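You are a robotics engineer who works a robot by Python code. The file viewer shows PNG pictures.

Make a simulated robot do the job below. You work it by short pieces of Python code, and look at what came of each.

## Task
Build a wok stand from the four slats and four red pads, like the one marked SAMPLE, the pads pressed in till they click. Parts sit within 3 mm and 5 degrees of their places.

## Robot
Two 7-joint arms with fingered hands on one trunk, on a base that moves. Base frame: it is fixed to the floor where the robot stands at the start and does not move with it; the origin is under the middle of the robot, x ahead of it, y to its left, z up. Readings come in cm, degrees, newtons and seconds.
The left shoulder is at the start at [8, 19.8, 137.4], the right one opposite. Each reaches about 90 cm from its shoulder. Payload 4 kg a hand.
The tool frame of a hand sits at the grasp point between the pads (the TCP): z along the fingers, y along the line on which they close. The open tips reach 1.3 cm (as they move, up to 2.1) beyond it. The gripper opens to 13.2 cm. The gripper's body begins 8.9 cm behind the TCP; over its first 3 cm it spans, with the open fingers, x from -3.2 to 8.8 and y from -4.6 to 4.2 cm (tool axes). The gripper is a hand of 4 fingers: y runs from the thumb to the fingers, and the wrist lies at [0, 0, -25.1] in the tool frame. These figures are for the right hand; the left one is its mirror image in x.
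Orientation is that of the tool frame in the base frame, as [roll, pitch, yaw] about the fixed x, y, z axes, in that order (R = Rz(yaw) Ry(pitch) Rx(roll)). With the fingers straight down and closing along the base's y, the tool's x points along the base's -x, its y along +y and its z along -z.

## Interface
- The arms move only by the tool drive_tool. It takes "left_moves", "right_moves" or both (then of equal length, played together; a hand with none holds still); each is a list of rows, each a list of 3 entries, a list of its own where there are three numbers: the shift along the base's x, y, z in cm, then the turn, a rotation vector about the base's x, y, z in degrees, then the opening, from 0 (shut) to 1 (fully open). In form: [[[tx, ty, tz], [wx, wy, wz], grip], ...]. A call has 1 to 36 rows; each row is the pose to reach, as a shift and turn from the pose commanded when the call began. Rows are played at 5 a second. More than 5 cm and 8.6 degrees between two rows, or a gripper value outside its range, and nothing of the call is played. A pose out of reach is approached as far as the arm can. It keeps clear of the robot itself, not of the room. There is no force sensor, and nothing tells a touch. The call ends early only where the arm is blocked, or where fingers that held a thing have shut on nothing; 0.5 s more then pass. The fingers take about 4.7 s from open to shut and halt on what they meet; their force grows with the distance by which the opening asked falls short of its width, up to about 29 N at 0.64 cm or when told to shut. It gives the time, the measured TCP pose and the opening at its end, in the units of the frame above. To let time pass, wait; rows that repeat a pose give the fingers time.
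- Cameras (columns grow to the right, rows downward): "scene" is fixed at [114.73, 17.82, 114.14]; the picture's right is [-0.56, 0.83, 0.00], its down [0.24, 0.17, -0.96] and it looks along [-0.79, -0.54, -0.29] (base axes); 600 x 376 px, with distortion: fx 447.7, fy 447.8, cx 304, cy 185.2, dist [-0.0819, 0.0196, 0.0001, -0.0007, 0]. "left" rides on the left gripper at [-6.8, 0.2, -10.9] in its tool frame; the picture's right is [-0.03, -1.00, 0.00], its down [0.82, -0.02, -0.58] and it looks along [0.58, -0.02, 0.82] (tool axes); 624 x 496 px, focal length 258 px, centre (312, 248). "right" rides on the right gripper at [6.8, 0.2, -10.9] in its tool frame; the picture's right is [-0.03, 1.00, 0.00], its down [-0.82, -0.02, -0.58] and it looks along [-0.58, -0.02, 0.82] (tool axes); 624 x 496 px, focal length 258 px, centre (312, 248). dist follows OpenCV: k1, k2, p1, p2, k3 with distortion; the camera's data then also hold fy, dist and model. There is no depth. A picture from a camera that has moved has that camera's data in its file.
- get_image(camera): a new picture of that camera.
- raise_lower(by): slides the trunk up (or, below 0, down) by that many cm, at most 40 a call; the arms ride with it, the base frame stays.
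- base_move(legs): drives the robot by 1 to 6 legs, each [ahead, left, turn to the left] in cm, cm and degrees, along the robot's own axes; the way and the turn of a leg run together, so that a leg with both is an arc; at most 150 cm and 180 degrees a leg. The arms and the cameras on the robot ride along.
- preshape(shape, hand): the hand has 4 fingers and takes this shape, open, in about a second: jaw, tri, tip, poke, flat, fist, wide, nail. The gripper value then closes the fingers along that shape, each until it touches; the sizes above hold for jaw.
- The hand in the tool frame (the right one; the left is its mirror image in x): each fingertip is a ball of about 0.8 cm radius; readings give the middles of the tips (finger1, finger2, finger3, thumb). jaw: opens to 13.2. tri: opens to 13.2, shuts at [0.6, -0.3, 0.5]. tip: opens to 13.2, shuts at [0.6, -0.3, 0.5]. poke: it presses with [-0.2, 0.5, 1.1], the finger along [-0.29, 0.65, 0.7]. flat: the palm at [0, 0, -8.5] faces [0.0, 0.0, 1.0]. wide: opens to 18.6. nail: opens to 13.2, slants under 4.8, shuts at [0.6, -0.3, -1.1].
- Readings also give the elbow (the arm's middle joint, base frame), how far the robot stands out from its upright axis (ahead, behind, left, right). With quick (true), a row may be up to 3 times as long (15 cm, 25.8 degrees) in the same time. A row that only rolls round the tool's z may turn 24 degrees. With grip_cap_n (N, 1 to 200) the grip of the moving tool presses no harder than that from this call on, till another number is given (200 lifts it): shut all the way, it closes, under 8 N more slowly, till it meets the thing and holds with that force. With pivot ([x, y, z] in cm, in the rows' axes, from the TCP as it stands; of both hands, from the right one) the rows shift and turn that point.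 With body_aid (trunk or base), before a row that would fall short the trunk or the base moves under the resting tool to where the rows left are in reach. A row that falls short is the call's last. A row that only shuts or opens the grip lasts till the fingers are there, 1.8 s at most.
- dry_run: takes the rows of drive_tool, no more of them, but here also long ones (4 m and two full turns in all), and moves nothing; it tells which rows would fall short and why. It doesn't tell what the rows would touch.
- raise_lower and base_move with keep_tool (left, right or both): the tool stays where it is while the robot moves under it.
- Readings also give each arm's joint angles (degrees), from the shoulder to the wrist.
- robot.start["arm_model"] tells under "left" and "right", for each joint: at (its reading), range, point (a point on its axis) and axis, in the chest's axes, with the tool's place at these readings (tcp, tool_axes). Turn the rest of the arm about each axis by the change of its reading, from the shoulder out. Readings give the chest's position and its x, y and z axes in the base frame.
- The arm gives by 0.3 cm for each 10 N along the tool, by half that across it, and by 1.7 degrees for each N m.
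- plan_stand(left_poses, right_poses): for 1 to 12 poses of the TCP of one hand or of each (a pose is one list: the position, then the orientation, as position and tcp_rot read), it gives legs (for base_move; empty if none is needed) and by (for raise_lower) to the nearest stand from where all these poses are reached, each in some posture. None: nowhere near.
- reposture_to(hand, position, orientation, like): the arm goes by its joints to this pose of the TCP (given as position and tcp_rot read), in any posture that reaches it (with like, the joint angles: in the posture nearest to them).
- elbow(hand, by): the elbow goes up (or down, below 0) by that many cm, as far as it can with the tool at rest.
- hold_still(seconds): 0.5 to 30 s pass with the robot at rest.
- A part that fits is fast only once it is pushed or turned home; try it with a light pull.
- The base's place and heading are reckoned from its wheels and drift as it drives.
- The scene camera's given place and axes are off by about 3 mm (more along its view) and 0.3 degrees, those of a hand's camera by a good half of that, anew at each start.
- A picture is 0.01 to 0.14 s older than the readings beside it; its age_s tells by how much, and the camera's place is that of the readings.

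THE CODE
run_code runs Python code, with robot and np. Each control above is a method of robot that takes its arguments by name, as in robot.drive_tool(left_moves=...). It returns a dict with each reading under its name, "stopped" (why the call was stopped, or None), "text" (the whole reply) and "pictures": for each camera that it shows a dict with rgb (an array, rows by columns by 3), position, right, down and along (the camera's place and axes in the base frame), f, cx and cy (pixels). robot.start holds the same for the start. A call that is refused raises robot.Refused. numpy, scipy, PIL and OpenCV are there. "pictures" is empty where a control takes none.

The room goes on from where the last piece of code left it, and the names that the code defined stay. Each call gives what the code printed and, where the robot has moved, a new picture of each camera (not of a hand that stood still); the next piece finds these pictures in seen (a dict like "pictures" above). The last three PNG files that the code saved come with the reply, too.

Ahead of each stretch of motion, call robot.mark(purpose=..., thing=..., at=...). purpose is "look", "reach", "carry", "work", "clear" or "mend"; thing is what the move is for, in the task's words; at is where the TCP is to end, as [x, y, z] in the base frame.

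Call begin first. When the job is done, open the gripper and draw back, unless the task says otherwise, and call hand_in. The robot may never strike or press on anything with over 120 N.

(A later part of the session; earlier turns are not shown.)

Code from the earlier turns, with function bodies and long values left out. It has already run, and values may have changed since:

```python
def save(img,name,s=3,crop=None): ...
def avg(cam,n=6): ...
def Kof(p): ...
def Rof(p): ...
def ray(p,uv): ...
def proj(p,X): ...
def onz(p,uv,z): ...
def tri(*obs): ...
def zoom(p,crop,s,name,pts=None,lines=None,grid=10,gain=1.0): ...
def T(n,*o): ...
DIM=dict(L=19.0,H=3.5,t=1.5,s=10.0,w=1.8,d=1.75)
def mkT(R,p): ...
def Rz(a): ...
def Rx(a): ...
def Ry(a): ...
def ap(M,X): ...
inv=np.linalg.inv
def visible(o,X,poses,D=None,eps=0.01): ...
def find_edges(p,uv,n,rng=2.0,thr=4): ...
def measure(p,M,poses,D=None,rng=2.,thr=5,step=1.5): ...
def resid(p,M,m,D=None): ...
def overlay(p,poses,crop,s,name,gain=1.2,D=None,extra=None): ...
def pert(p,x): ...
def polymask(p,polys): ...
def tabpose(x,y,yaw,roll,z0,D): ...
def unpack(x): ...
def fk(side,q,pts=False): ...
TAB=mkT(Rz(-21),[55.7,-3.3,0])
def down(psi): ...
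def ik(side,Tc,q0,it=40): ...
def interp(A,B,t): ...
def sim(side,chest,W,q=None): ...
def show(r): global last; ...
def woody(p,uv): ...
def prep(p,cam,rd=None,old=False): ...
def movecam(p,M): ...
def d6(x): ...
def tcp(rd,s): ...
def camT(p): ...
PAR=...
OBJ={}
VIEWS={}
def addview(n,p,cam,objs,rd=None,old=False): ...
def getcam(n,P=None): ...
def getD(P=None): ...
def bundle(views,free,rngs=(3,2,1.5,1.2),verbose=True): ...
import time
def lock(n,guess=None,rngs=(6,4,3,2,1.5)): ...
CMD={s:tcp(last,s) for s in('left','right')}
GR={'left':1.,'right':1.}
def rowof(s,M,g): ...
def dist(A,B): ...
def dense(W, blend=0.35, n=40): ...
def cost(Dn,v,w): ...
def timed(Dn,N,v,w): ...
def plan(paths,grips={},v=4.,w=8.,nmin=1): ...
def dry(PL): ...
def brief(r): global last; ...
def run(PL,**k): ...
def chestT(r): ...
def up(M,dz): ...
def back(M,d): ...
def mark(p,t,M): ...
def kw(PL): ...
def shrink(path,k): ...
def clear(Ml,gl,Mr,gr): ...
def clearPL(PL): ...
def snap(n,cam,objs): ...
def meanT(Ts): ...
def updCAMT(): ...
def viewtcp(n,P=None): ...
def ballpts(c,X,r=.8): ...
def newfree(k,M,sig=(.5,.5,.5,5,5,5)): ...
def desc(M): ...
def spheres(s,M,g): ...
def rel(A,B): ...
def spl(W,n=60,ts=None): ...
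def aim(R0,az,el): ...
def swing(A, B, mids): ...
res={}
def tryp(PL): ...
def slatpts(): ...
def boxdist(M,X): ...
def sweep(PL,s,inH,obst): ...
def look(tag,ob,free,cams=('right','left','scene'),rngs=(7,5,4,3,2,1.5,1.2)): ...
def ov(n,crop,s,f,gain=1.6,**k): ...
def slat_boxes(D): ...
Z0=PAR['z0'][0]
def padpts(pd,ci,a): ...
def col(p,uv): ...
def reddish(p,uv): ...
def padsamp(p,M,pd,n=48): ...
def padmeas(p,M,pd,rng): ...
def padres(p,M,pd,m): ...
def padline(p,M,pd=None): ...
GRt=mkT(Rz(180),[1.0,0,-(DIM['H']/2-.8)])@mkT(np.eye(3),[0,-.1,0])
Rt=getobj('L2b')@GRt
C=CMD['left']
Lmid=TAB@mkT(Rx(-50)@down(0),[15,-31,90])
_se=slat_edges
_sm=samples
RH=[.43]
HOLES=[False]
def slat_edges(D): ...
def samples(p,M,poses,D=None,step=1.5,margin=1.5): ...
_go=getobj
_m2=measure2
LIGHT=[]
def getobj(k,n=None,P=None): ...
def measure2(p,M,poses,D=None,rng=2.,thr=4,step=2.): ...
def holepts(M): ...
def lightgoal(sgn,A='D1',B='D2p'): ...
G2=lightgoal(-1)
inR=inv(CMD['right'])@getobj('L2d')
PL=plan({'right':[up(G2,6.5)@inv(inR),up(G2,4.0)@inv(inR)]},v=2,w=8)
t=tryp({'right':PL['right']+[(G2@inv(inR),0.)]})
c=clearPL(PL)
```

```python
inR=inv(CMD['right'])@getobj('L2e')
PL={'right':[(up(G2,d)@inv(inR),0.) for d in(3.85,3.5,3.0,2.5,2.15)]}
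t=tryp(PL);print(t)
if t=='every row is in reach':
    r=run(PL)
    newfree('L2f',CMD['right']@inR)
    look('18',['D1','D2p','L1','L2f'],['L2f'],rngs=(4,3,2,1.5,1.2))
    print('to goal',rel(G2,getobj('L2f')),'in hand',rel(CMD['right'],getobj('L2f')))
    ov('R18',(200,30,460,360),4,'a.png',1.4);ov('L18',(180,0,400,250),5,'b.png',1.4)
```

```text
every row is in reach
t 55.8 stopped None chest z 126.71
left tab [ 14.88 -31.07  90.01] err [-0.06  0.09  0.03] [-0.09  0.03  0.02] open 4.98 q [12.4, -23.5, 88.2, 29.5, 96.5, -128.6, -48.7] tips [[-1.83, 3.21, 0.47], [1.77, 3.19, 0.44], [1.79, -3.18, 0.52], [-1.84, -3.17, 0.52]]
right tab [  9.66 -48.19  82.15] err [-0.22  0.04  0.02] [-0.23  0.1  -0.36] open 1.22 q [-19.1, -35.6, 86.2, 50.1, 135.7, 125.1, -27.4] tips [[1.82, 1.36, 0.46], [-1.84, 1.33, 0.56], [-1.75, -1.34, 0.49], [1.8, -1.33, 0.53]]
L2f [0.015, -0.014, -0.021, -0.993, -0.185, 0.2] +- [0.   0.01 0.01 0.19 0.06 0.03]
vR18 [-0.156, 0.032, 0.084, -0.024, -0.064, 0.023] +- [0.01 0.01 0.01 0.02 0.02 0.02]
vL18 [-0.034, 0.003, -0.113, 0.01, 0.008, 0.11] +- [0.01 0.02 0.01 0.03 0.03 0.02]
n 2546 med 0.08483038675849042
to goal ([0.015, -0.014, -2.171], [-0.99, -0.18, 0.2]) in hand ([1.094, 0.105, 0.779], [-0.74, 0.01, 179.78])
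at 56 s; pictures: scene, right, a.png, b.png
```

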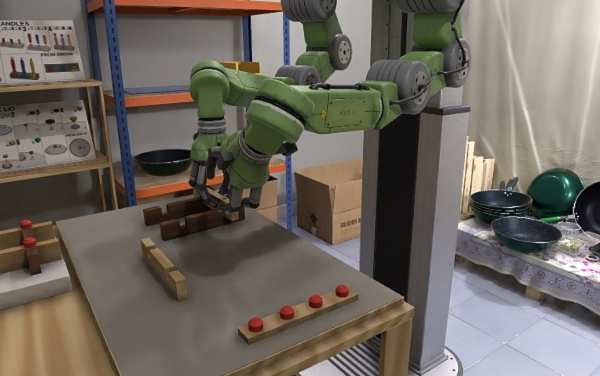

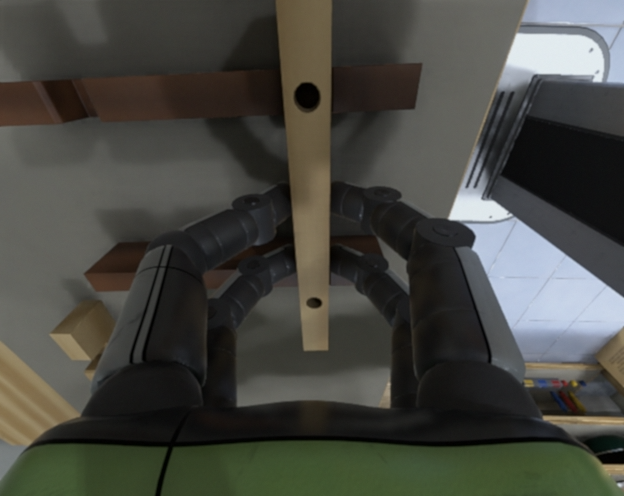

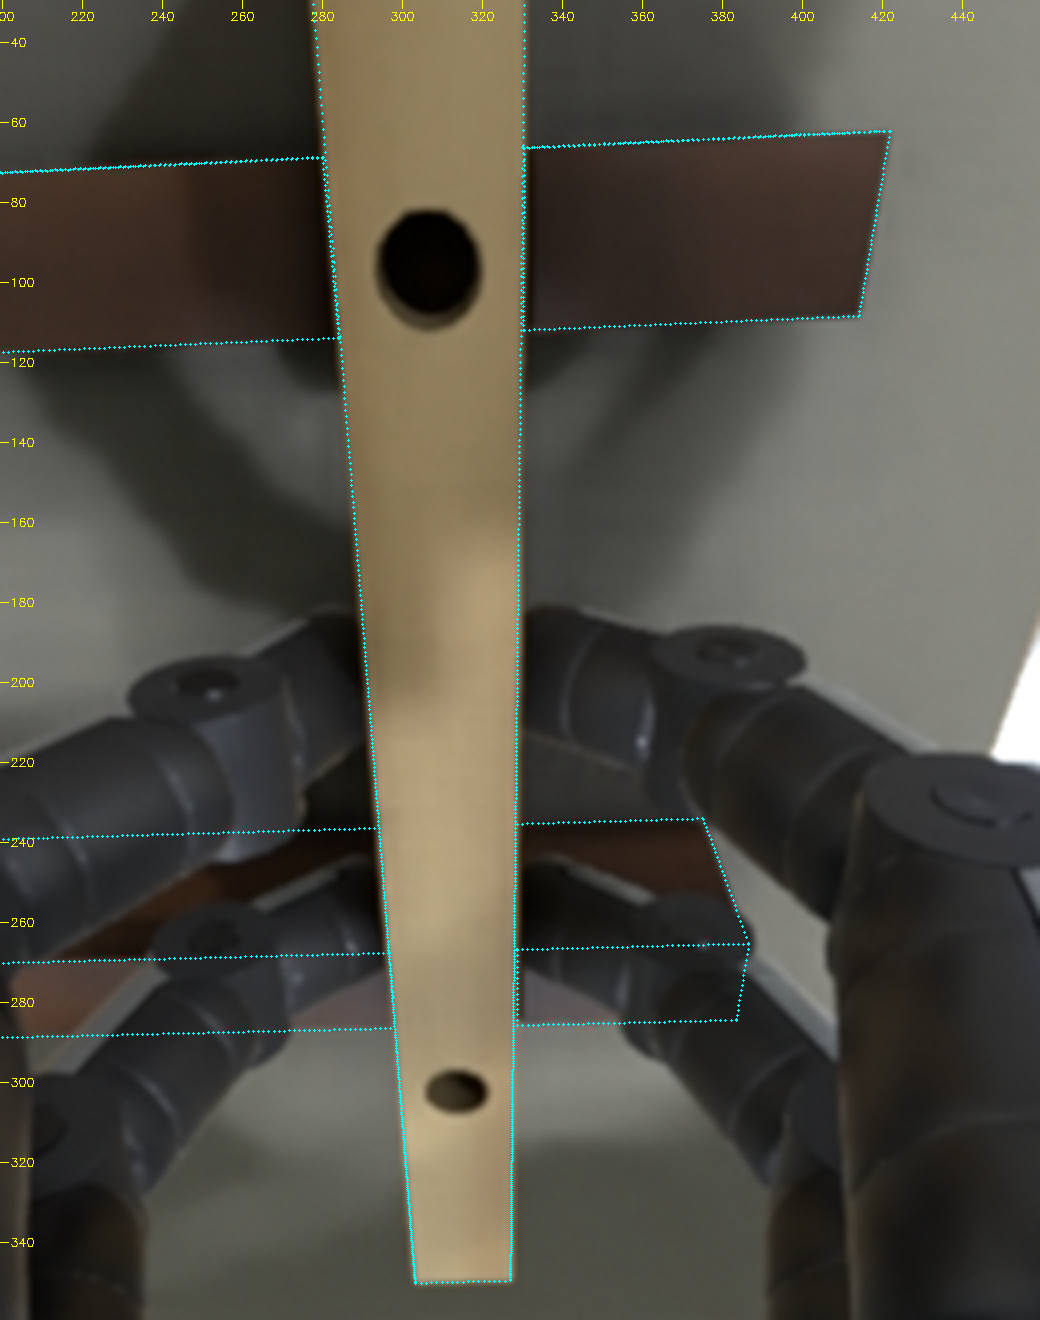

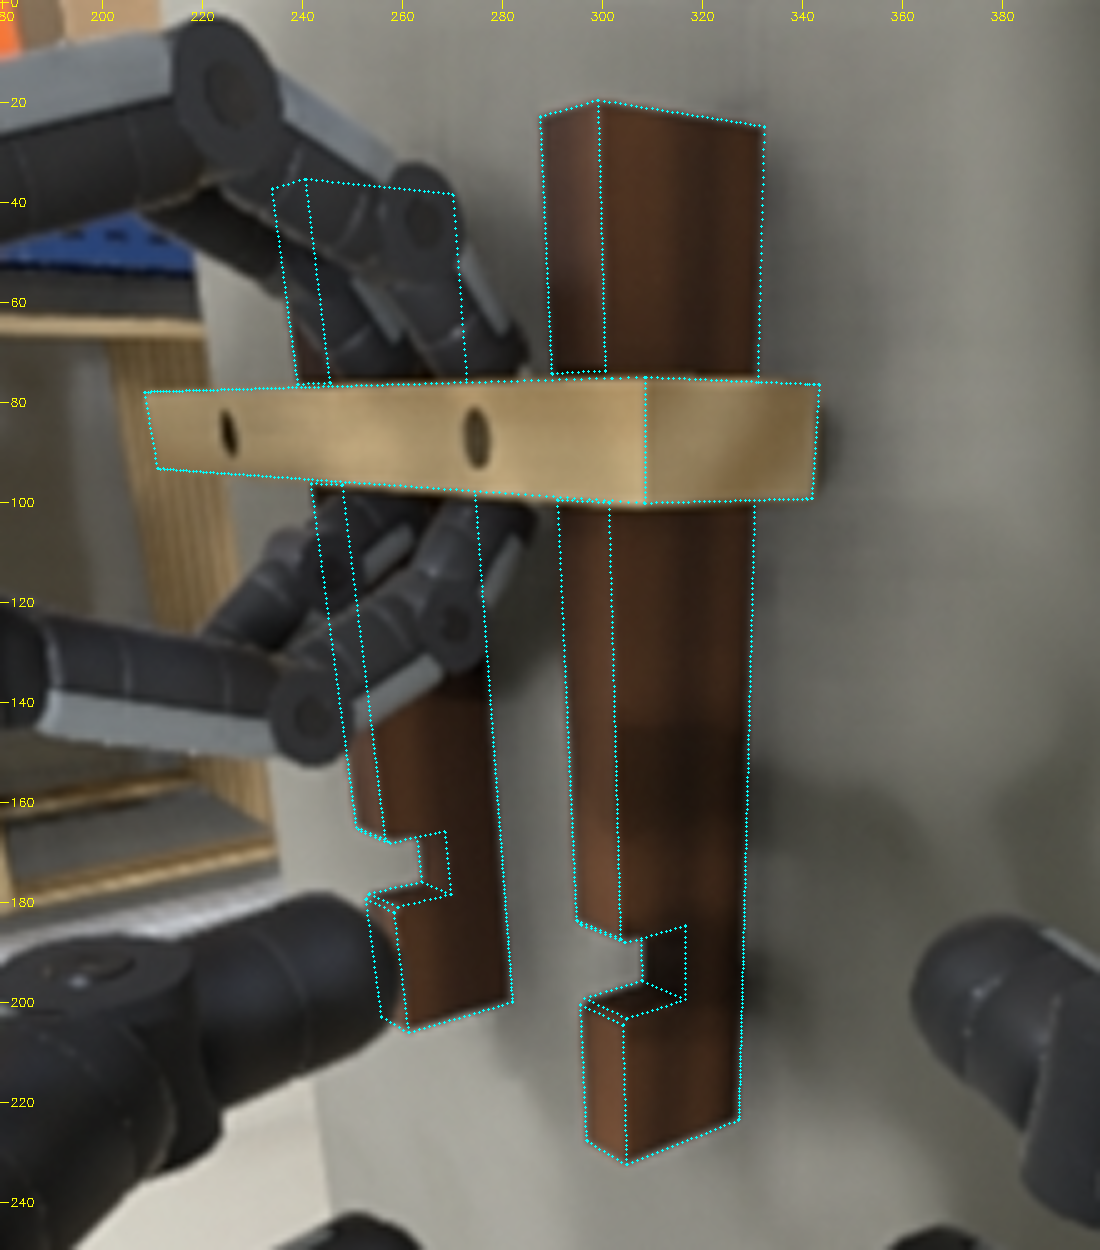

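```python
inR=inv(CMD['right'])@getobj('L2f')@mkT(Rx(.5),[0,0,0])
PL={'right':[(up(G2,d)@inv(inR),0.) for d in(1.9,1.6,1.25,.85,.45,.1,-.15)]}
mark('work','press the first light slat into the notches',G2@inv(inR))
r=run(PL)
newfree('L2g',G2)
for a,b in(('D1','D1q'),('D2p','D2q')): PAR[b]=PAR[a].copy();OBJ[b]=OBJ[a]
look('19',['D1q','D2q','L1','L2g'],['L2g','D1q','D2q'],rngs=(5,4,3,2,1.5,1.2))
print('to goal',rel(G2,getobj('L2g')),'in hand',rel(CMD['right'],getobj('L2g')),rel(getobj('D1'),getobj('D1q')),rel(getobj('D1q'),getobj('D2q')))
ov('R19',(200,30,460,360),4,'a.png',1.4);zoom(VIEWS['L19'][0],(180,0,400,250),5,'b.png',gain=1.5)
```

```text
t 57.5 stopped None chest z 126.72
left tab [ 14.86 -31.    89.98] err [-0.07  0.06  0.03] [-0.05  0.04  0.04] open 4.98 q [12.4, -23.5, 88.2, 29.5, 96.5, -128.6, -48.7] tips [[-1.83, 3.21, 0.47], [1.77, 3.19, 0.44], [1.79, -3.18, 0.52], [-1.84, -3.17, 0.52]]
right tab [  9.67 -48.19  79.91] err [-0.19  0.01  0.11] [-0.26 -0.17  0.13] open 1.23 q [-18.9, -33.9, 82.2, 49.9, 138.0, 121.6, -25.7] tips [[1.82, 1.36, 0.46], [-1.84, 1.33, 0.56], [-1.75, -1.34, 0.49], [1.8, -1.33, 0.53]]
L2g [0.039, -0.001, -0.043, -0.032, -0.296, -0.113] +- [0.01 0.01 0.01 0.26 0.08 0.04]
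D1q [50.401, -59.016, -17.786] +- [0.01 0.01 0.03]
D2q [53.464, -49.532, -17.435] +- [0.01 0.01 0.04]
vR19 [-0.113, 0.004, 0.066, -0.025, 0.016, 0.032] +- [0.01 0.01 0.01 0.02 0.02 0.03]
vL19 [-0.018, -0.038, -0.026, 0.044, 0.058, 0.068] +- [0.02 0.02 0.01 0.03 0.03 0.02]
n 2425 med 0.10633330362968246
to goal ([0.039, -0.001, -0.043], [-0.03, -0.3, -0.11]) in hand ([1.086, 0.126, 0.766], [-0.07, -0.11, 179.74]) ([-0.009, 0.014, 0.0], [0.0, 0.0, -0.16]) ([0.019, 9.967, 0.0], [0.0, 0.0, 0.35])
at 58 s; pictures: scene, right, a.png, b.png
```

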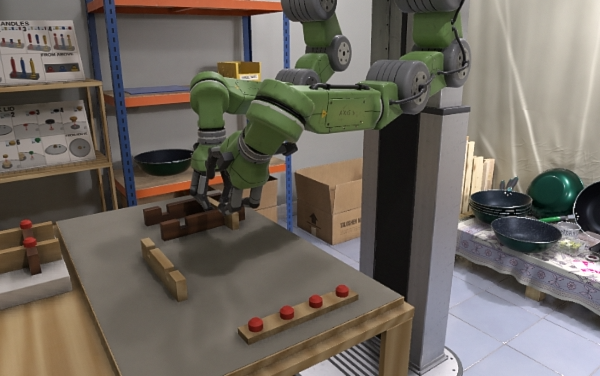

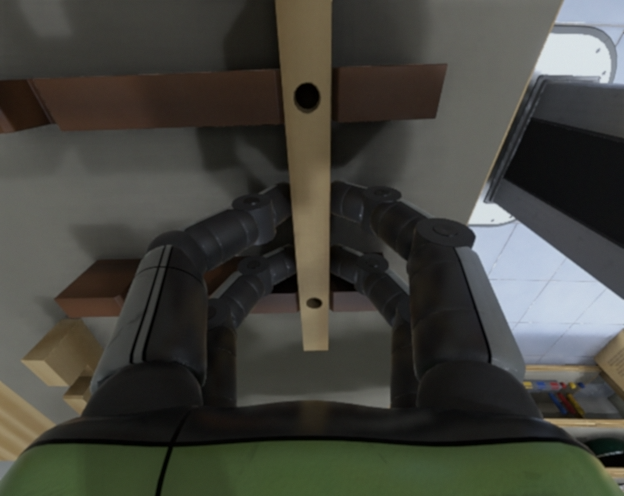

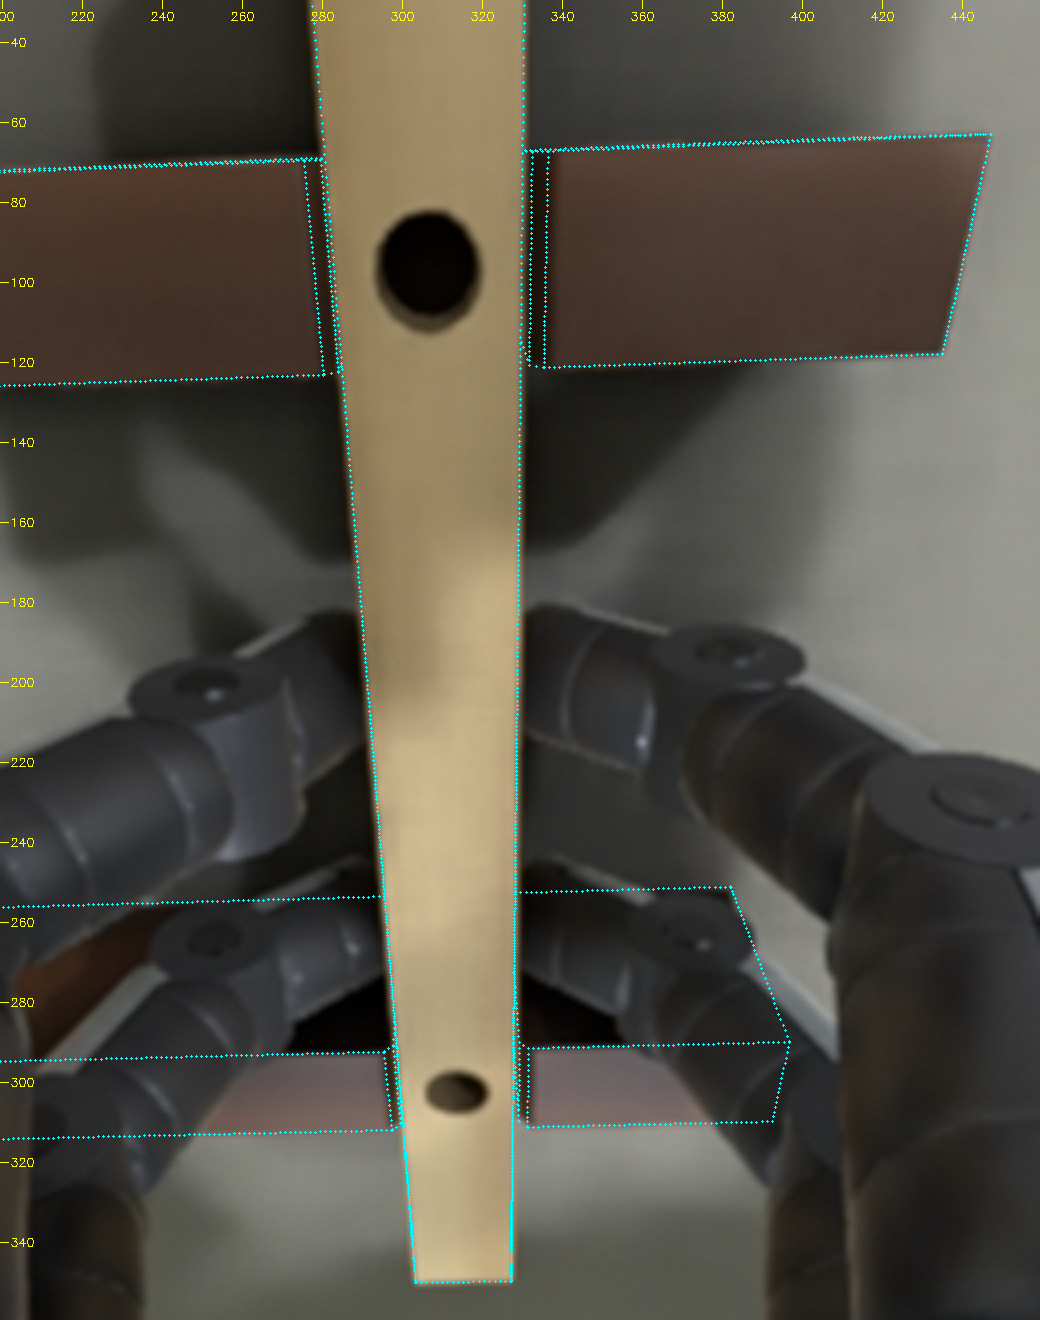

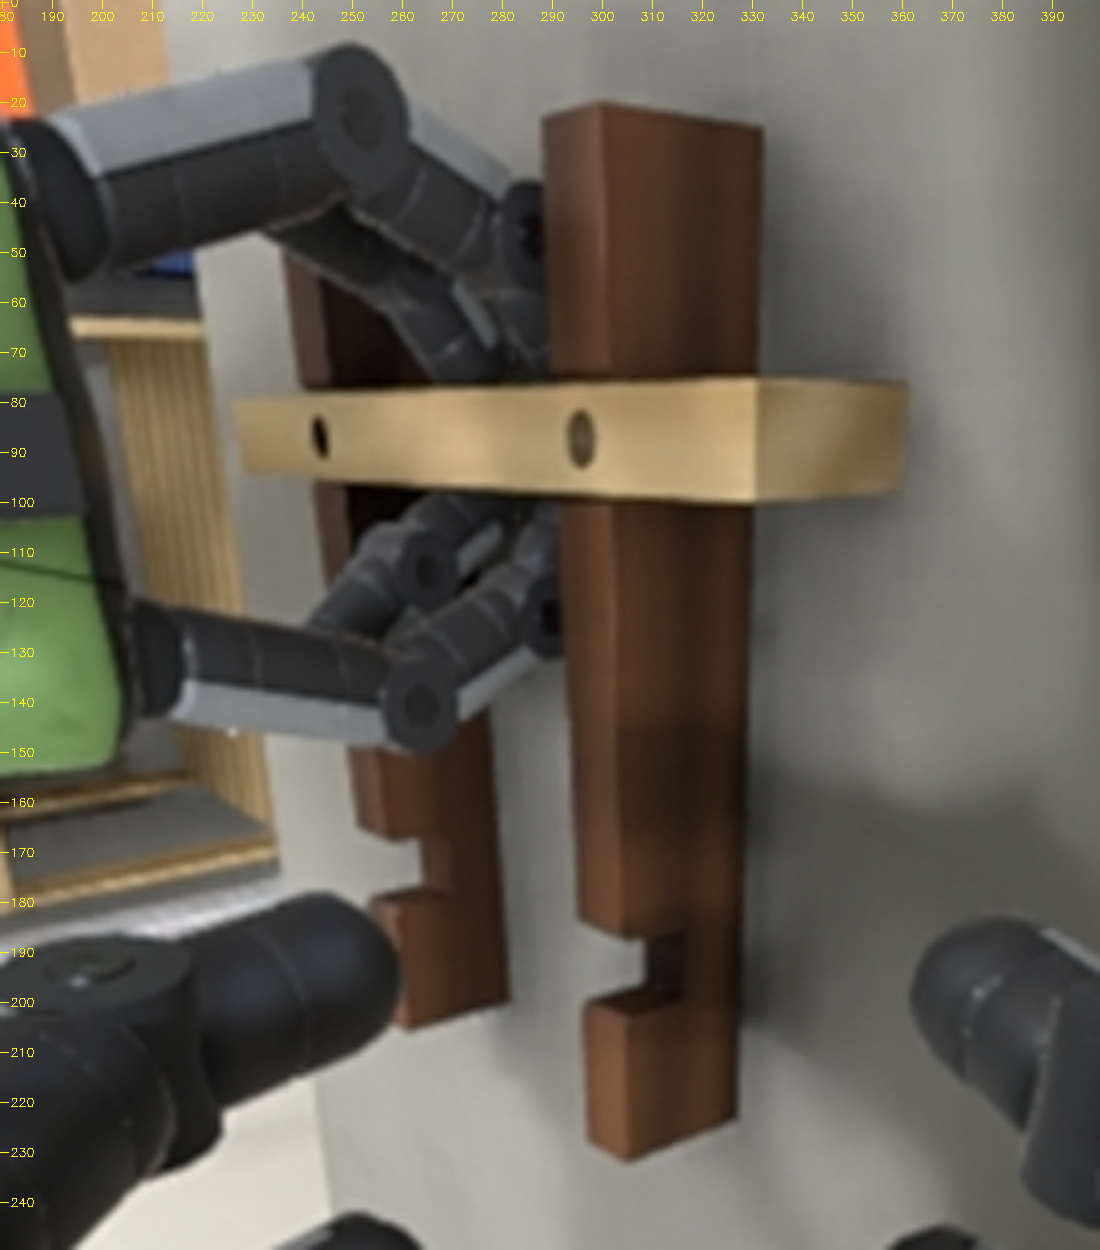

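```python
G_L1=getobj('L1')@mkT(np.diag([1,-1,-1.]),[-5.1,0.03,DIM['H']/2-.85]);print(desc(G_L1))
PL=plan({'left':[up(G_L1,4.5)]},{'left':.27},v=4,w=8.4)
C=CMD['right'];PR=[(C,.15),(C,.22),(up(C,.8),.26),(up(C,2.5),.27),(up(C,4),.27)]
PL['right']=PR+[PR[-1]]*(len(PL['left'])-5)
c=clearPL(PL);t=tryp(PL);print(t,[round(float((lambda s:(s[0][:,2]-s[1]).min())(spheres('left',M,g))-Z0),1) for M,g in PL['left']])
if t=='every row is in reach' and c>2:
    mark('reach','the second light slat',G_L1);r=run(PL)
    M=getobj('L2g');PAR['L2p']=np.array([M[0,3],M[1,3],np.degrees(np.arctan2(M[1,0],M[0,0]))]);OBJ['L2p']=('tab',180)
    look('20',['D1q','D2q','L1','L2p'],['L2p','D1q','D2q'],rngs=(5,4,3,2,1.5,1.2))
    print(rel(getobj('D1'),getobj('D1q')),rel(getobj('D1q'),getobj('D2q')),rel(lightgoal(-1,'D1q','D2q'),getobj('L2p')))
```

```text
([28.752, -33.665, 80.104], [180.0, 0.0, 89.92])
clear [ 9.5  9.5  9.9 10.2 10.1 10.5  9.5  8.7  8.4  8.7  9.8 11.1 11.3 11.3]
every row is in reach [8.8, 8.5, 8.1, 7.8, 7.5, 7.3, 7.0, 6.8, 6.6, 6.4, 6.2, 6.0, 5.9, 5.9]
t 61.2 stopped None chest z 126.87
left tab [ 28.76 -33.59  84.63] err [0.03 0.06 0.03] [0.33 0.3  0.08] open 3.59 q [-14.1, 27.5, 58.9, 1.8, 34.1, -107.4, 48.3] tips [[-1.79, 2.64, 0.51], [1.84, 2.54, 0.51], [1.83, -2.58, 0.5], [-1.78, -2.55, 0.47]]
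right tab [  9.53 -48.14  83.73] err [-0.33  0.09 -0.25] [0.1  0.03 0.06] open 3.64 q [-18.9, -36.1, 88.7, 50.0, 133.7, 128.7, -30.0] tips [[1.83, 2.57, 0.53], [-1.79, 2.65, 0.53], [-1.8, -2.57, 0.48], [1.84, -2.59, 0.55]]
L2p [47.202, -52.697, 72.302] +- [0.01 0.01 0.05]
D1q [50.388, -58.995, -17.875] +- [0.01 0.01 0.03]
D2q [53.482, -49.501, -17.587] +- [0.01 0.01 0.04]
vR20 [-0.177, -0.039, 0.028, -0.026, -0.125, -0.005] +- [0.01 0.01 0.01 0.03 0.03 0.03]
vL20 [-0.034, 0.003, 0.017, 0.087, 0.054, 0.042] +- [0.01 0.01 0.01 0.04 0.04 0.03]
n 1800 med 0.1103099645321605
([-0.028, 0.031, 0.0], [0.0, 0.0, -0.25]) ([0.03, 9.985, 0.0], [0.0, 0.0, 0.29]) ([0.036, 0.001, 0.0], [0.0, 0.0, -0.35])
at 61 s; pictures: scene, right, left
```

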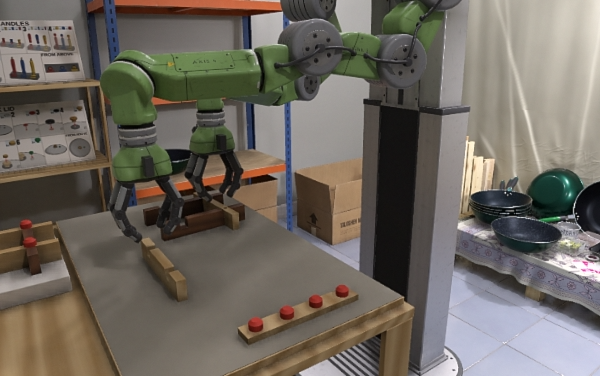

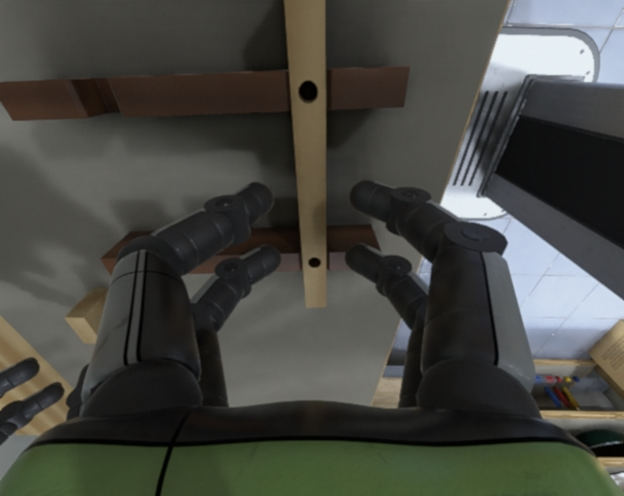

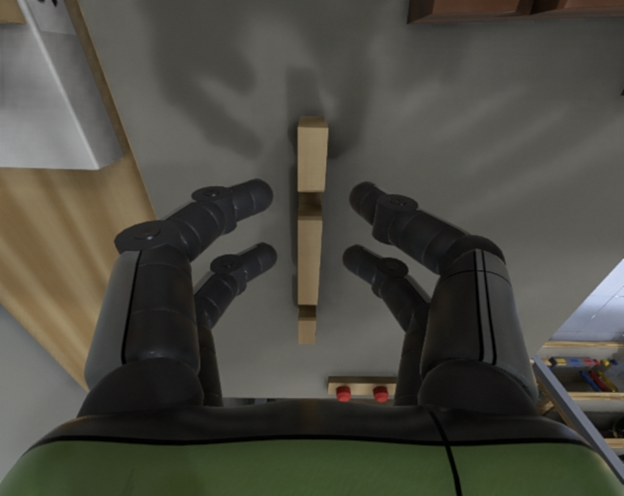

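```python
PL=plan({'left':[G_L1]},{'left':.22},v=1.8);PL['left']+=[(G_L1,0.)]
t=tryp(PL);print(t)
if t=='every row is in reach':
    r=run(PL,grip_cap_n=16)
    newfree('L1a',getobj('L1'))
    look('21',['D1q','D2q','L1a','L2p'],['L1a'],rngs=(6,4,3,2,1.5,1.2))
    inL=inv(CMD['left'])@getobj('L1a');print(rel(CMD['left'],getobj('L1a')))
    Lt=TAB@mkT(Rx(-90)@down(90),[19,-39,102]);HO=Lt@inL
    GRt2=mkT(np.eye(3),[1.0,-.1,-(DIM['H']/2-.85)])
    Rt=HO@GRt2;print(desc(HO),desc(Rt),(inv(TAB)@Rt)[:3,:3])
    Rpre=back(Rt,6);G1=lightgoal(1,'D1q','D2q')@mkT(Rz(180),[0,0,0]);Rdn=up(G1,6)@GRt2;print(desc(Rdn))
    for el in(-40,-30,-20,-10,0,10):
      for o in(0,15):
        p1=swing(CMD['right'],Rpre,[(4-o,el-22,[20,-57,94+el/6]),(25,el,[24,-54,97.5+el/5])])
        PL=plan({'right':p1},v=4.6,w=8.4);n=len(PL['right']);t1=tryp(PL)
        PL['right'].append((TAB@mkT(down(270),[17,-58,90]),0.27))
        res[el,o]=p1;print(el,o,n,t1[:150],'|',tryp(PL)[:130])
```

```text
every row is in reach
t 63.9 stopped None chest z 126.49
left tab [ 28.73 -33.53  80.15] err [0.03 0.13 0.05] [ 0.21 -0.29  0.08] open 1.06 q [-14.1, 26.6, 51.7, 6.9, 31.5, -102.5, 46.1] tips [[-1.85, 1.24, 0.48], [1.89, 1.34, 0.54], [1.83, -1.3, 0.5], [-1.81, -1.22, 0.51]]
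right tab [  9.53 -48.13  83.73] err [-0.28  0.14 -0.03] [ 0.04 -0.01  0.12] open 3.64 q [-18.9, -36.8, 90.8, 48.3, 134.1, 128.1, -29.6] tips [[1.83, 2.57, 0.53], [-1.79, 2.65, 0.53], [-1.8, -2.57, 0.48], [1.84, -2.59, 0.55]]
L1a [-0.027, 0.133, 0.029, -0.883, 0.186, 0.362] +- [0.01 0.01 0.01 0.14 0.06 0.04]
vR21 [-0.182, -0.038, 0.024, -0.009, -0.126, 0.019] +- [0.01 0.01 0.01 0.03 0.03 0.02]
vL21 [-0.08, -0.064, 0.029, 0.105, -0.103, 0.037] +- [0.01 0.02 0.01 0.04 0.05 0.05]
n 1677 med 0.12558794543434218
([4.994, -0.095, 0.869], [179.45, -0.42, -0.29])
([18.905, -39.869, 97.006], [144.7, 89.49, -124.75]) ([19.009, -40.803, 96.013], [144.7, 89.49, -124.75]) [[-0.01 -1.   -0.01]
 [-0.01 -0.01  1.  ]
 [-1.    0.01 -0.01]]
([19.867, -49.623, 86.104], [180.0, 0.0, -87.05])
-40 0 19 right hand would fall short: row 7, 8, 9, 10, 11, 12, 13, 14, 15, 16, 17, 18, 19 (row 7: joint 5 at its end (1 is at the shoulder); short by 0.4 cm an | right hand would fall short: row 7, 8, 9, 10, 11, 12, 13, 14, 15, 16, 17, 18, 19, 20 (row 7: joint 5 at its end (1 is at the shoul
-40 15 19 right hand would fall short: row 8, 9, 10, 11, 12, 13, 14, 15, 16, 17, 18, 19 (row 8: joint 5 at its end (1 is at the shoulder); short by 0.7 cm and 4 | right hand would fall short: row 8, 9, 10, 11, 12, 13, 14, 15, 16, 17, 18, 19, 20 (row 8: joint 5 at its end (1 is at the shoulder
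-30 0 20 right hand would fall short: row 8, 9, 10, 11, 12, 13, 14, 15, 16, 17, 18, 19, 20 (row 8: joint 5 at its end (1 is at the shoulder); short by 0.8 cm a | right hand would fall short: row 8, 9, 10, 11, 12, 13, 14, 15, 16, 17, 18, 19, 20, 21 (row 8: joint 5 at its end (1 is at the shou
-30 15 21 right hand would fall short: row 10, 11, 12, 13, 14, 15, 16, 17, 18, 19, 20, 21 (row 10: joint 5 at its end (1 is at the shoulder); short by 1.4 cm an | right hand would fall short: row 10, 11, 12, 13, 14, 15, 16, 17, 18, 19, 20, 21, 22 (row 10: joint 5 at its end (1 is at the shoul
-20 0 22 right hand would fall short: row 9, 10, 11, 12, 13, 14, 15, 16, 17, 18, 19, 20, 21, 22 (row 9: joint 5 at its end (1 is at the shoulder); short by 1.1 | right hand would fall short: row 9, 10, 11, 12, 13, 14, 15, 16, 17, 18, 19, 20, 21, 22, 23 (row 9: joint 5 at its end (1 is at the
-20 15 23 right hand would fall short: row 11, 12, 13, 14, 15, 16, 17, 18, 19, 20, 21, 22, 23 (row 11: joint 5 at its end (1 is at the shoulder); short by 1.0 c | right hand would fall short: row 11, 12, 13, 14, 15, 16, 17, 18, 19, 20, 21, 22, 23, 24 (row 11: joint 5 at its end (1 is at the s
-10 0 23 right hand would fall short: row 10, 11, 12, 13, 14, 15, 16, 17, 18, 19, 20, 21, 22, 23 (row 10: joint 5 at its end (1 is at the shoulder); short by 1 | right hand would fall short: row 10, 11, 12, 13, 14, 15, 16, 17, 18, 19, 20, 21, 22, 23, 24 (row 10: joint 5 at its end (1 is at t
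-10 15 25 right hand would fall short: row 12, 13, 14, 15, 16, 17, 18, 19, 20, 21, 22, 23, 24, 25 (row 12: joint 5 at its end (1 is at the shoulder); short by 0 | right hand would fall short: row 12, 13, 14, 15, 16, 17, 18, 19, 20, 21, 22, 23, 24, 25, 26 (row 12: joint 5 at its end (1 is at t
0 0 25 right hand would fall short: row 11, 12, 13, 14, 15, 16, 17, 18, 19, 20, 21, 22, 23, 24, 25 (row 11: joint 5 at its end (1 is at the shoulder); short  | right hand would fall short: row 11, 12, 13, 14, 15, 16, 17, 18, 19, 20, 21, 22, 23, 24, 25, 26 (row 11: joint 5 at its end (1 is 
0 15 27 right hand would fall short: row 14, 15, 16, 17, 18, 19, 20, 21, 22, 23, 24, 25, 26, 27 (row 14: joint 2, 5 at its end (1 is at the shoulder); short b | right hand would fall short: row 14, 15, 16, 17, 18, 19, 20, 21, 22, 23, 24, 25, 26, 27, 28 (row 14: joint 2, 5 at its end (1 is a
10 0 27 right hand would fall short: row 12, 13, 14, 15, 16, 17, 18, 19, 20, 21, 22, 23, 24, 25, 26, 27 (row 12: joint 5 at its end (1 is at the shoulder); sh | right hand would fall short: row 12, 13, 14, 15, 16, 17, 18, 19, 20, 21, 22, 23, 24, 25, 26, 27, 28 (row 12: joint 5 at its end (1
10 15 29 right hand would fall short: row 24, 25, 26, 27, 28, 29 (row 24: joint 3, 7 at its end (1 is at the shoulder); short by 1.0 cm and 9.0 degrees; anothe | right hand would fall short: row 24, 25, 26, 27, 28, 29, 30 (row 24: joint 3, 7 at its end (1 is at the shoulder); short by 1.0 cm
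at 64 s; pictures: scene, left
```

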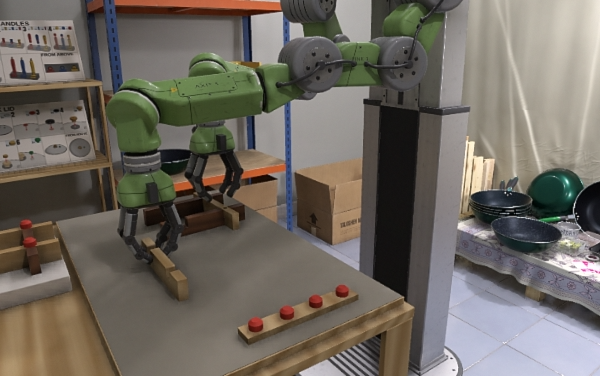

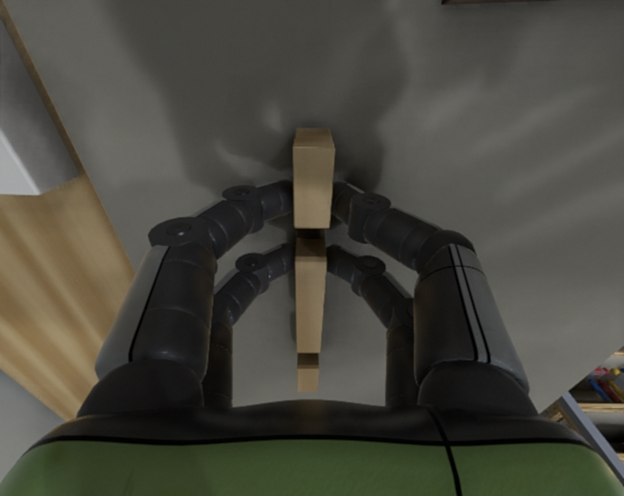

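```python
import re
def short(t):
    m=re.search(r'\(row (\d+): ([^;(]*)',t);return 'OK' if t.startswith('every') else (m.group(1)+':'+m.group(2) if m else t[:60])
t0=time.time()
for uu in(22,30):
 for el in(-25,-15,-8,0,8):
  for o,de in((10,10),(10,0),(25,15)):
    p1=swing(CMD['right'],Rpre,[(-o,el-de,[uu-2,-59,94+el/6]),(30,el,[uu,-55,96.5+el/5])])
    PL=plan({'right':p1},v=4.6,w=8.4);n=len(PL['right'])
    PL['right'].append((TAB@mkT(down(270),[12,-62,88]),0.27))
    res[uu,el,o,de]=p1;print(uu,el,o,de,n,short(tryp(PL)))
print(time.time()-t0)
```

```text
22 -25 10 10 23 11:joint 5 at its end 
22 -25 10 0 24 12:joint 5 at its end 
22 -25 25 15 24 12:joint 5 at its end 
22 -15 10 10 25 12:joint 5 at its end 
22 -15 10 0 26 14:joint 2, 5 at its end 
22 -15 25 15 26 14:joint 5 at its end 
22 -8 10 10 26 14:joint 2, 5 at its end 
22 -8 10 0 27 15:joint 2, 5 at its end 
22 -8 25 15 28 15:joint 2, 5 at its end 
22 0 10 10 27 15:joint 2 at its end 
22 0 10 0 29 21:the arm would meet the robot's body
22 0 25 15 29 18:the arm would meet the robot's body
22 8 10 10 29 23:the arm would meet the robot's body
22 8 10 0 30 17:joint 7 at its end 
22 8 25 15 31 26:joint 3, 7 at its end 
30 -25 10 10 23 11:joint 5 at its end 
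30 -25 10 0 24 12:joint 5 at its end 
30 -25 25 15 24 12:joint 5 at its end 
30 -15 10 10 25 12:joint 5 at its end 
30 -15 10 0 26 14:joint 3, 5 at its end 
30 -15 25 15 26 14:joint 5 at its end 
30 -8 10 10 26 14:joint 3, 5 at its end 
30 -8 10 0 27 22:joint 3, 4, 7 at its end 
30 -8 25 15 28 15:joint 3, 5 at its end 
30 0 10 10 27 16:the arm would meet the robot's body
30 0 10 0 29 18:the arm would meet the robot's body
30 0 25 15 29 18:the arm would meet the robot's body
30 8 10 10 29 24:joint 4, 7 at its end 
30 8 10 0 30 17:joint 7 at its end 
30 8 25 15 31 26:joint 4, 7 at its end 
10.836577892303467
at 64 s; pictures: scene
```

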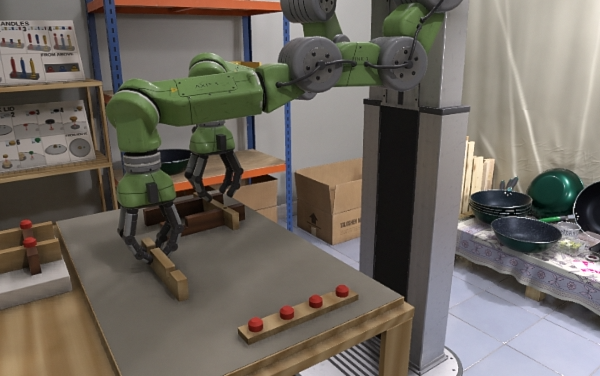

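```python
def dirv(az,el): return np.array([np.cos(np.radians(el))*np.cos(np.radians(az)),np.cos(np.radians(el))*np.sin(np.radians(az)),np.sin(np.radians(el))])
def wswing(A,B,mids): return [back(M,-25.1) for M in swing(back(A,25.1),back(B,25.1),mids)]
t0=time.time()
for wu,wz in((8,100),(15,100)):
 for el in(-15,-10,-5,0,5,10,15,20):
  out=[]
  for o,de in((12,6),(20,4)):
    p1=wswing(CMD['right'],Rpre,[(-o,el-de,[wu,-58,wz+1]),(25,el,[wu+1,-62,wz-1])])
    PL=plan({'right':p1},v=4.8,w=8.5);n=len(PL['right'])
    PL['right'].append((TAB@mkT(down(270),[14,-62,88]),0.27))
    res[wu,el,o]=p1;out.append((o,n,short(tryp(PL))))
  print(wu,el,out)
print(time.time()-t0)
```

```text
8 -15 [(12, 25, '12:joint 5 at its end '), (20, 26, '14:joint 3, 5 at its end ')]
8 -10 [(12, 26, '13:joint 3, 5 at its end '), (20, 27, '15:joint 3, 5 at its end ')]
8 -5 [(12, 27, '14:joint 3, 5 at its end '), (20, 28, '24:joint 3, 4, 7 at its end ')]
8 0 [(12, 28, '24:joint 3, 4, 7 at its end '), (20, 29, '25:joint 3, 4, 7 at its end ')]
8 5 [(12, 29, '25:joint 3, 4, 7 at its end '), (20, 30, '26:joint 3, 4, 7 at its end ')]
8 10 [(12, 30, '26:joint 3, 4, 7 at its end '), (20, 31, '27:joint 3, 4, 7 at its end ')]
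8 15 [(12, 31, '27:joint 3, 4, 7 at its end '), (20, 32, '28:joint 3, 4, 7 at its end ')]
8 20 [(12, 31, '27:joint 3, 4, 7 at its end '), (20, 33, '29:joint 3, 4, 7 at its end ')]
15 -15 [(12, 25, '12:joint 5 at its end '), (20, 26, '14:joint 3, 5 at its end ')]
15 -10 [(12, 26, '14:joint 3, 5 at its end '), (20, 27, '15:joint 3 at its end ')]
15 -5 [(12, 27, '22:joint 4, 7 at its end '), (20, 28, '24:joint 4, 7 at its end ')]
15 0 [(12, 28, '24:joint 4, 7 at its end '), (20, 29, '25:joint 4, 7 at its end ')]
15 5 [(12, 29, '25:joint 4, 7 at its end '), (20, 30, '26:joint 4, 7 at its end ')]
15 10 [(12, 30, '25:joint 4, 7 at its end '), (20, 31, '27:joint 4, 7 at its end ')]
15 15 [(12, 31, '26:joint 4, 7 at its end '), (20, 32, '28:joint 4, 7 at its end ')]
15 20 [(12, 31, '27:joint 4, 7 at its end '), (20, 33, '19:joint 7 at its end ')]
10.523113489151001
at 64 s; pictures: scene
```

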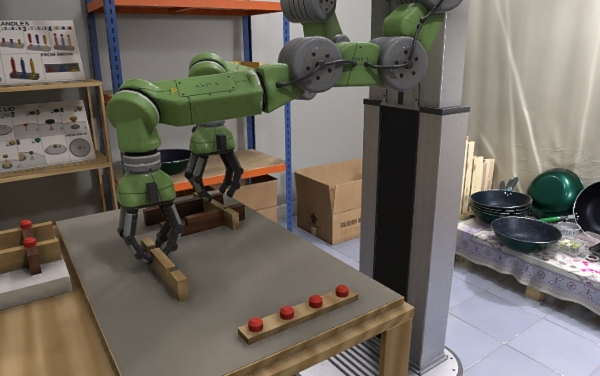

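```python
CH=chestT(last)
for tw in(0,90,180,-90):
    for q0 in([15,0,40,50,125,-110,-60],[15,0,40,50,125,-110,100],[15,0,40,50,-125,110,0]):
        q,e=ik('right',inv(CH)@Rpre@mkT(Rz(tw),[0,0,0]),q0,150);print(tw,q.round(0),round(e,2))
for ps in(90,180,270):
    q,e=ik('right',inv(CH)@TAB@mkT(down(ps),[20,-49,84]),[-15,0,60,40,45,-125,0],150);print(ps,q.round(0),round(e,2))
```

```text
0 [  16.    7.   30.   55.  140. -135. -127.] 0.0
0 [  15.    3.   79.    2.  132. -133.  172.] 18.29
0 [  16.    7.   31.   54. -140.  135.  -48.] 0.01
90 [  16.    3.   42.   44.  139. -135.  -41.] 0.01
90 [  16.   10.   22.   62.  141. -135.  -36.] 0.0
90 [  16.    2.   44.   42. -141.  135.   38.] 0.0
180 [  16.   -0.   56.   28.  138. -134.   43.] 0.0
180 [  16.    6.   32.   53.  140. -135.   52.] 0.01
180 [  16.   -0.   56.   27. -142.  134.  123.] 0.0
-90 [  16.   26.  -12.   84.  142. -136. -172.] 13.53
-90 [  16.    2.   45.   41.  139. -135.  138.] 0.0
-90 [  16.   11.   20.   63. -139.  135. -135.] 0.0
90 [ -13.   -5.   74.   33.   44. -126.   58.] 0.0
180 [ -13.   -2.   62.   46.   50. -134.  -27.] 0.01
270 [ -13.    3.   49.   59.   56. -142. -111.] 0.01
at 64 s; pictures: none, as the robot has not moved
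```

```python
t0=time.time()
for tw in(0,80,180):
 for el in(-14,-12,-10,-8,-6,-3,0,5):
  out=[]
  for wu,o,de in((10,25,4),(10,15,-4),(17,25,0)):
    B=Rpre@mkT(Rz(tw),[0,0,0])
    p1=wswing(CMD['right'],B,[(-o,el-de,[wu,-58,101]),(25,el,[wu+1,-62,99])])
    PL=plan({'right':p1},v=4.8,w=8.5);n=len(PL['right'])
    PL['right'].append((TAB@mkT(down(270-tw),[14,-62,88]),0.27))
    res[tw,el,wu,o]=p1;out.append((n,short(tryp(PL))))
  print(tw,el,out)
print(time.time()-t0)
```

```text
0 -14 [(27, '14:joint 5 at its end '), (27, '15:joint 3, 5 at its end '), (28, '15:joint 4, 5 at its end ')]
0 -12 [(28, '15:joint 3, 5 at its end '), (27, '15:joint 3, 5 at its end '), (28, '16:joint 4 at its end ')]
0 -10 [(28, '15:joint 3, 5 at its end '), (28, '23:joint 3, 4, 7 at its end '), (29, '24:joint 4, 7 at its end ')]
0 -8 [(29, '16:joint 3, 5 at its end '), (28, '16:joint 3 at its end '), (29, '24:joint 4, 7 at its end ')]
0 -6 [(29, '16:joint 3, 5 at its end '), (28, '24:joint 4, 7 at its end '), (29, '24:joint 4, 7 at its end ')]
0 -3 [(30, '26:joint 4, 7 at its end '), (29, '25:joint 4, 7 at its end '), (30, '25:joint 4, 7 at its end ')]
0 0 [(30, '26:joint 4, 7 at its end '), (30, '26:joint 4, 7 at its end '), (31, '26:joint 4, 7 at its end ')]
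0 5 [(31, '27:joint 4, 7 at its end '), (30, '26:joint 4, 7 at its end '), (32, '27:joint 4, 7 at its end ')]
80 -14 [(33, '17:joint 5 at its end '), (32, '17:joint 3, 5 at its end '), (33, '18:joint 4, 5 at its end ')]
80 -12 [(33, '18:joint 3, 5 at its end '), (32, '18:joint 3, 5 at its end '), (33, '18:joint 5 at its end ')]
80 -10 [(33, '18:joint 3, 5 at its end '), (33, '18:joint 3, 5 at its end '), (33, '34:joint 5 at its end ')]
80 -8 [(33, '18:joint 3, 5 at its end '), (33, '18:joint 3 at its end '), (33, '34:joint 5 at its end ')]
80 -6 [(33, '34:joint 5 at its end '), (33, '34:joint 5 at its end '), (33, '34:joint 5 at its end ')]
80 -3 [(33, '34:joint 5 at its end '), (33, '34:joint 5 at its end '), (33, '34:joint 5 at its end ')]
80 0 [(32, '33:joint 5 at its end '), (33, '34:joint 5 at its end '), (33, '34:joint 5 at its end ')]
80 5 [(32, '33:joint 5 at its end '), (33, '34:joint 5 at its end '), (33, '34:joint 5 at its end ')]
180 -14 [(27, '14:joint 3, 5 at its end '), (27, '15:joint 3, 5 at its end '), (27, '15:joint 4, 5 at its end ')]
180 -12 [(27, '15:joint 3, 5 at its end '), (27, '15:joint 3, 5 at its end '), (27, 'OK')]
180 -10 [(27, '15:joint 3, 5 at its end '), (27, '15:joint 3, 5 at its end '), (27, 'OK')]
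180 -8 [(27, '15:joint 3, 5 at its end '), (27, 'OK'), (28, 'OK')]
180 -6 [(27, 'OK'), (27, 'OK'), (28, 'OK')]
180 -3 [(27, 'OK'), (28, 'OK'), (28, 'OK')]
180 0 [(28, 'OK'), (28, 'OK'), (28, 'OK')]
180 5 [(28, 'OK'), (28, 'OK'), (28, 'OK')]
24.65412425994873
at 64 s; pictures: scene
```

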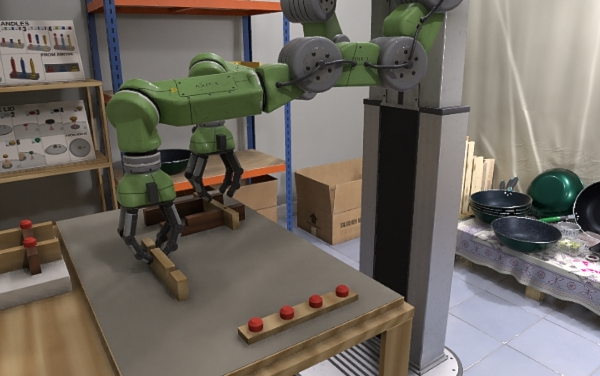

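```python
GRt2=mkT(Rz(180),[1.0,0,-(DIM['H']/2-.85)])@mkT(np.eye(3),[0,-.12,0])
Rt=HO@GRt2;Rpre=back(Rt,5.5)
A=up(CMD['right'],0)
p1=wswing(A,Rpre,[(-18,-2,[11,-59,101]),(25,-3,[12,-64,99])])
m1=interp(up(CMD['left'],4),Lt,.45);m1[2,3]=96
pl=dense([CMD['left'],up(CMD['left'],4)],n=6)[:-1]+spl([up(CMD['left'],4),m1,Lt])
PL=plan({'right':p1},v=4.8,w=8.5);PLl=plan({'left':pl},v=2.5,w=6)['left'];PL['left']=PLl+[PLl[-1]]*(len(PL['right'])-len(PLl))
G1=lightgoal(1,'D1q','D2q')
test={'right':PL['right']+[(Rt,.27),(Rt,.27),(up(G1,8)@GRt2,.27),(G1@GRt2,.27)],'left':PL['left']+[(Lt,0)]+[(back(Lt,12),0)]*3}
t=tryp(test);print(t)
sweep(PL,'left',inL,[getobj('D2q'),getobj('L2p')]);c=clearPL(PL)
print([round(float((lambda s:(s[0][:,2]-s[1]).min())(spheres('right',M,g))-Z0),1) for M,g in PL['right']]);print([np.round(desc(M)[0]).tolist() for M,g in PL['right']])
```

```text
right hand would fall short: row 30, 31 (row 30: the arm would meet the robot's body; short by 8.5 cm and 144.0 degrees; another posture of the arm reaches the last pose; with body_aid the robot looks
[ 28.7 -33.6  80.8] slat z 0.7 obst [6.0, 17.9] other hand 14.9 hand z 2.1
[ 28.7 -33.6  82.7] slat z 2.6 obst [6.0, 18.0] other hand 14.1 hand z 4.0
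[ 28.5 -33.8  85. ] slat z 4.2 obst [5.8, 17.7] other hand 14.0 hand z 6.1
[ 27.8 -34.1  86.9] slat z 4.7 obst [6.2, 17.5] other hand 14.7 hand z 7.9
[ 27.2 -34.5  88.8] slat z 5.2 obst [7.5, 17.5] other hand 15.6 hand z 9.6
[ 26.5 -34.8  90.6] slat z 5.7 obst [9.3, 17.7] other hand 15.9 hand z 11.3
[ 25.9 -35.2  92.4] slat z 6.1 obst [10.9, 17.8] other hand 15.8 hand z 12.9
[ 25.3 -35.5  94. ] slat z 6.6 obst [12.1, 17.9] other hand 15.7 hand z 14.3
[ 24.6 -35.9  95.4] slat z 7.0 obst [12.9, 17.7] other hand 14.7 hand z 15.7
[ 24.  -36.2  96.7] slat z 7.3 obst [13.1, 17.1] other hand 14.1 hand z 16.8
[ 23.4 -36.6  97.7] slat z 7.6 obst [12.8, 16.3] other hand 14.0 hand z 17.8
[ 22.7 -36.9  98.7] slat z 7.8 obst [12.0, 15.2] other hand 14.3 hand z 18.6
[ 22.1 -37.3  99.4] slat z 8.0 obst [10.9, 13.9] other hand 14.8 hand z 19.4
[ 21.5 -37.6 100.1] slat z 8.3 obst [9.4, 12.6] other hand 15.5 hand z 20.0
[ 20.8 -38.  100.7] slat z 8.6 obst [8.1, 11.6] other hand 15.2 hand z 20.5
[ 20.2 -38.3 101.2] slat z 9.0 obst [7.1, 10.8] other hand 14.5 hand z 21.0
[ 19.6 -38.7 101.6] slat z 9.5 obst [6.5, 10.5] other hand 12.6 hand z 20.5
[ 19.2 -38.9 101.9] slat z 9.9 obst [6.5, 10.3] other hand 10.5 hand z 19.2
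code46:12: UserWarning: Gimbal lock detected. Setting third angle to zero since it is not possible to uniquely determine all angles.
  sweep(PL,'left',inL,[getobj('D2q'),getobj('L2p')]);c=clearPL(PL)
[ 19. -39. 102.] slat z 10.1 obst [6.6, 10.3] other hand 8.4 hand z 18.6
[ 19. -39. 102.] slat z 10.1 obst [6.6, 10.3] other hand 6.5 hand z 18.6
[ 19. -39. 102.] slat z 10.1 obst [6.6, 10.3] other hand 5.0 hand z 18.6
[ 19. -39. 102.] slat z 10.1 obst [6.6, 10.3] other hand 4.1 hand z 18.6
[ 19. -39. 102.] slat z 10.1 obst [6.6, 10.3] other hand 3.1 hand z 18.6
[ 19. -39. 102.] slat z 10.1 obst [6.6, 10.3] other hand 1.9 hand z 18.6
[ 19. -39. 102.] slat z 10.1 obst [6.6, 10.3] other hand 2.3 hand z 18.6
[ 19. -39. 102.] slat z 10.1 obst [6.6, 10.3] other hand 3.2 hand z 18.6
[ 19. -39. 102.] slat z 10.1 obst [6.6, 10.3] other hand 3.6 hand z 18.6
clear [11.7 11.8 12.4 13.2 13.4 13.8 14.7 15.6 15.8 16.  16.1 16.3 16.7 17.2
 16.7 15.3 13.3 11.3  9.4  7.8  6.7  5.7  4.5  3.4  3.9  4.8  5.2]
[4.6, 4.0, 3.6, 3.9, 4.6, 5.9, 7.7, 9.8, 11.9, 13.8, 15.6, 17.0, 17.2, 16.8, 16.4, 16.1, 15.8, 15.5, 15.2, 14.8, 14.5, 14.2, 13.8, 13.4, 13.1, 12.9, 12.8]
[[11.0, -49.0, 84.0], [13.0, -51.0, 83.0], [16.0, -54.0, 83.0], [19.0, -57.0, 84.0], [22.0, -60.0, 85.0], [24.0, -62.0, 87.0], [27.0, -65.0, 89.0], [29.0, -66.0, 91.0], [30.0, -68.0, 93.0], [32.0, -68.0, 96.0], [33.0, -68.0, 98.0], [35.0, -67.0, 100.0], [36.0, -65.0, 100.0], [36.0, -63.0, 100.0], [36.0, -60.0, 100.0], [36.0, -57.0, 99.0], [35.0, -55.0, 98.0], [34.0, -53.0, 98.0], [33.0, -50.0, 97.0], [31.0, -49.0, 97.0], [30.0, -47.0, 97.0], [28.0, -46.0, 97.0], [26.0, -46.0, 97.0], [23.0, -45.0, 97.0], [21.0, -46.0, 97.0], [19.0, -46.0, 96.0], [19.0, -46.0, 96.0]]
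at 64 s; pictures: scene
```

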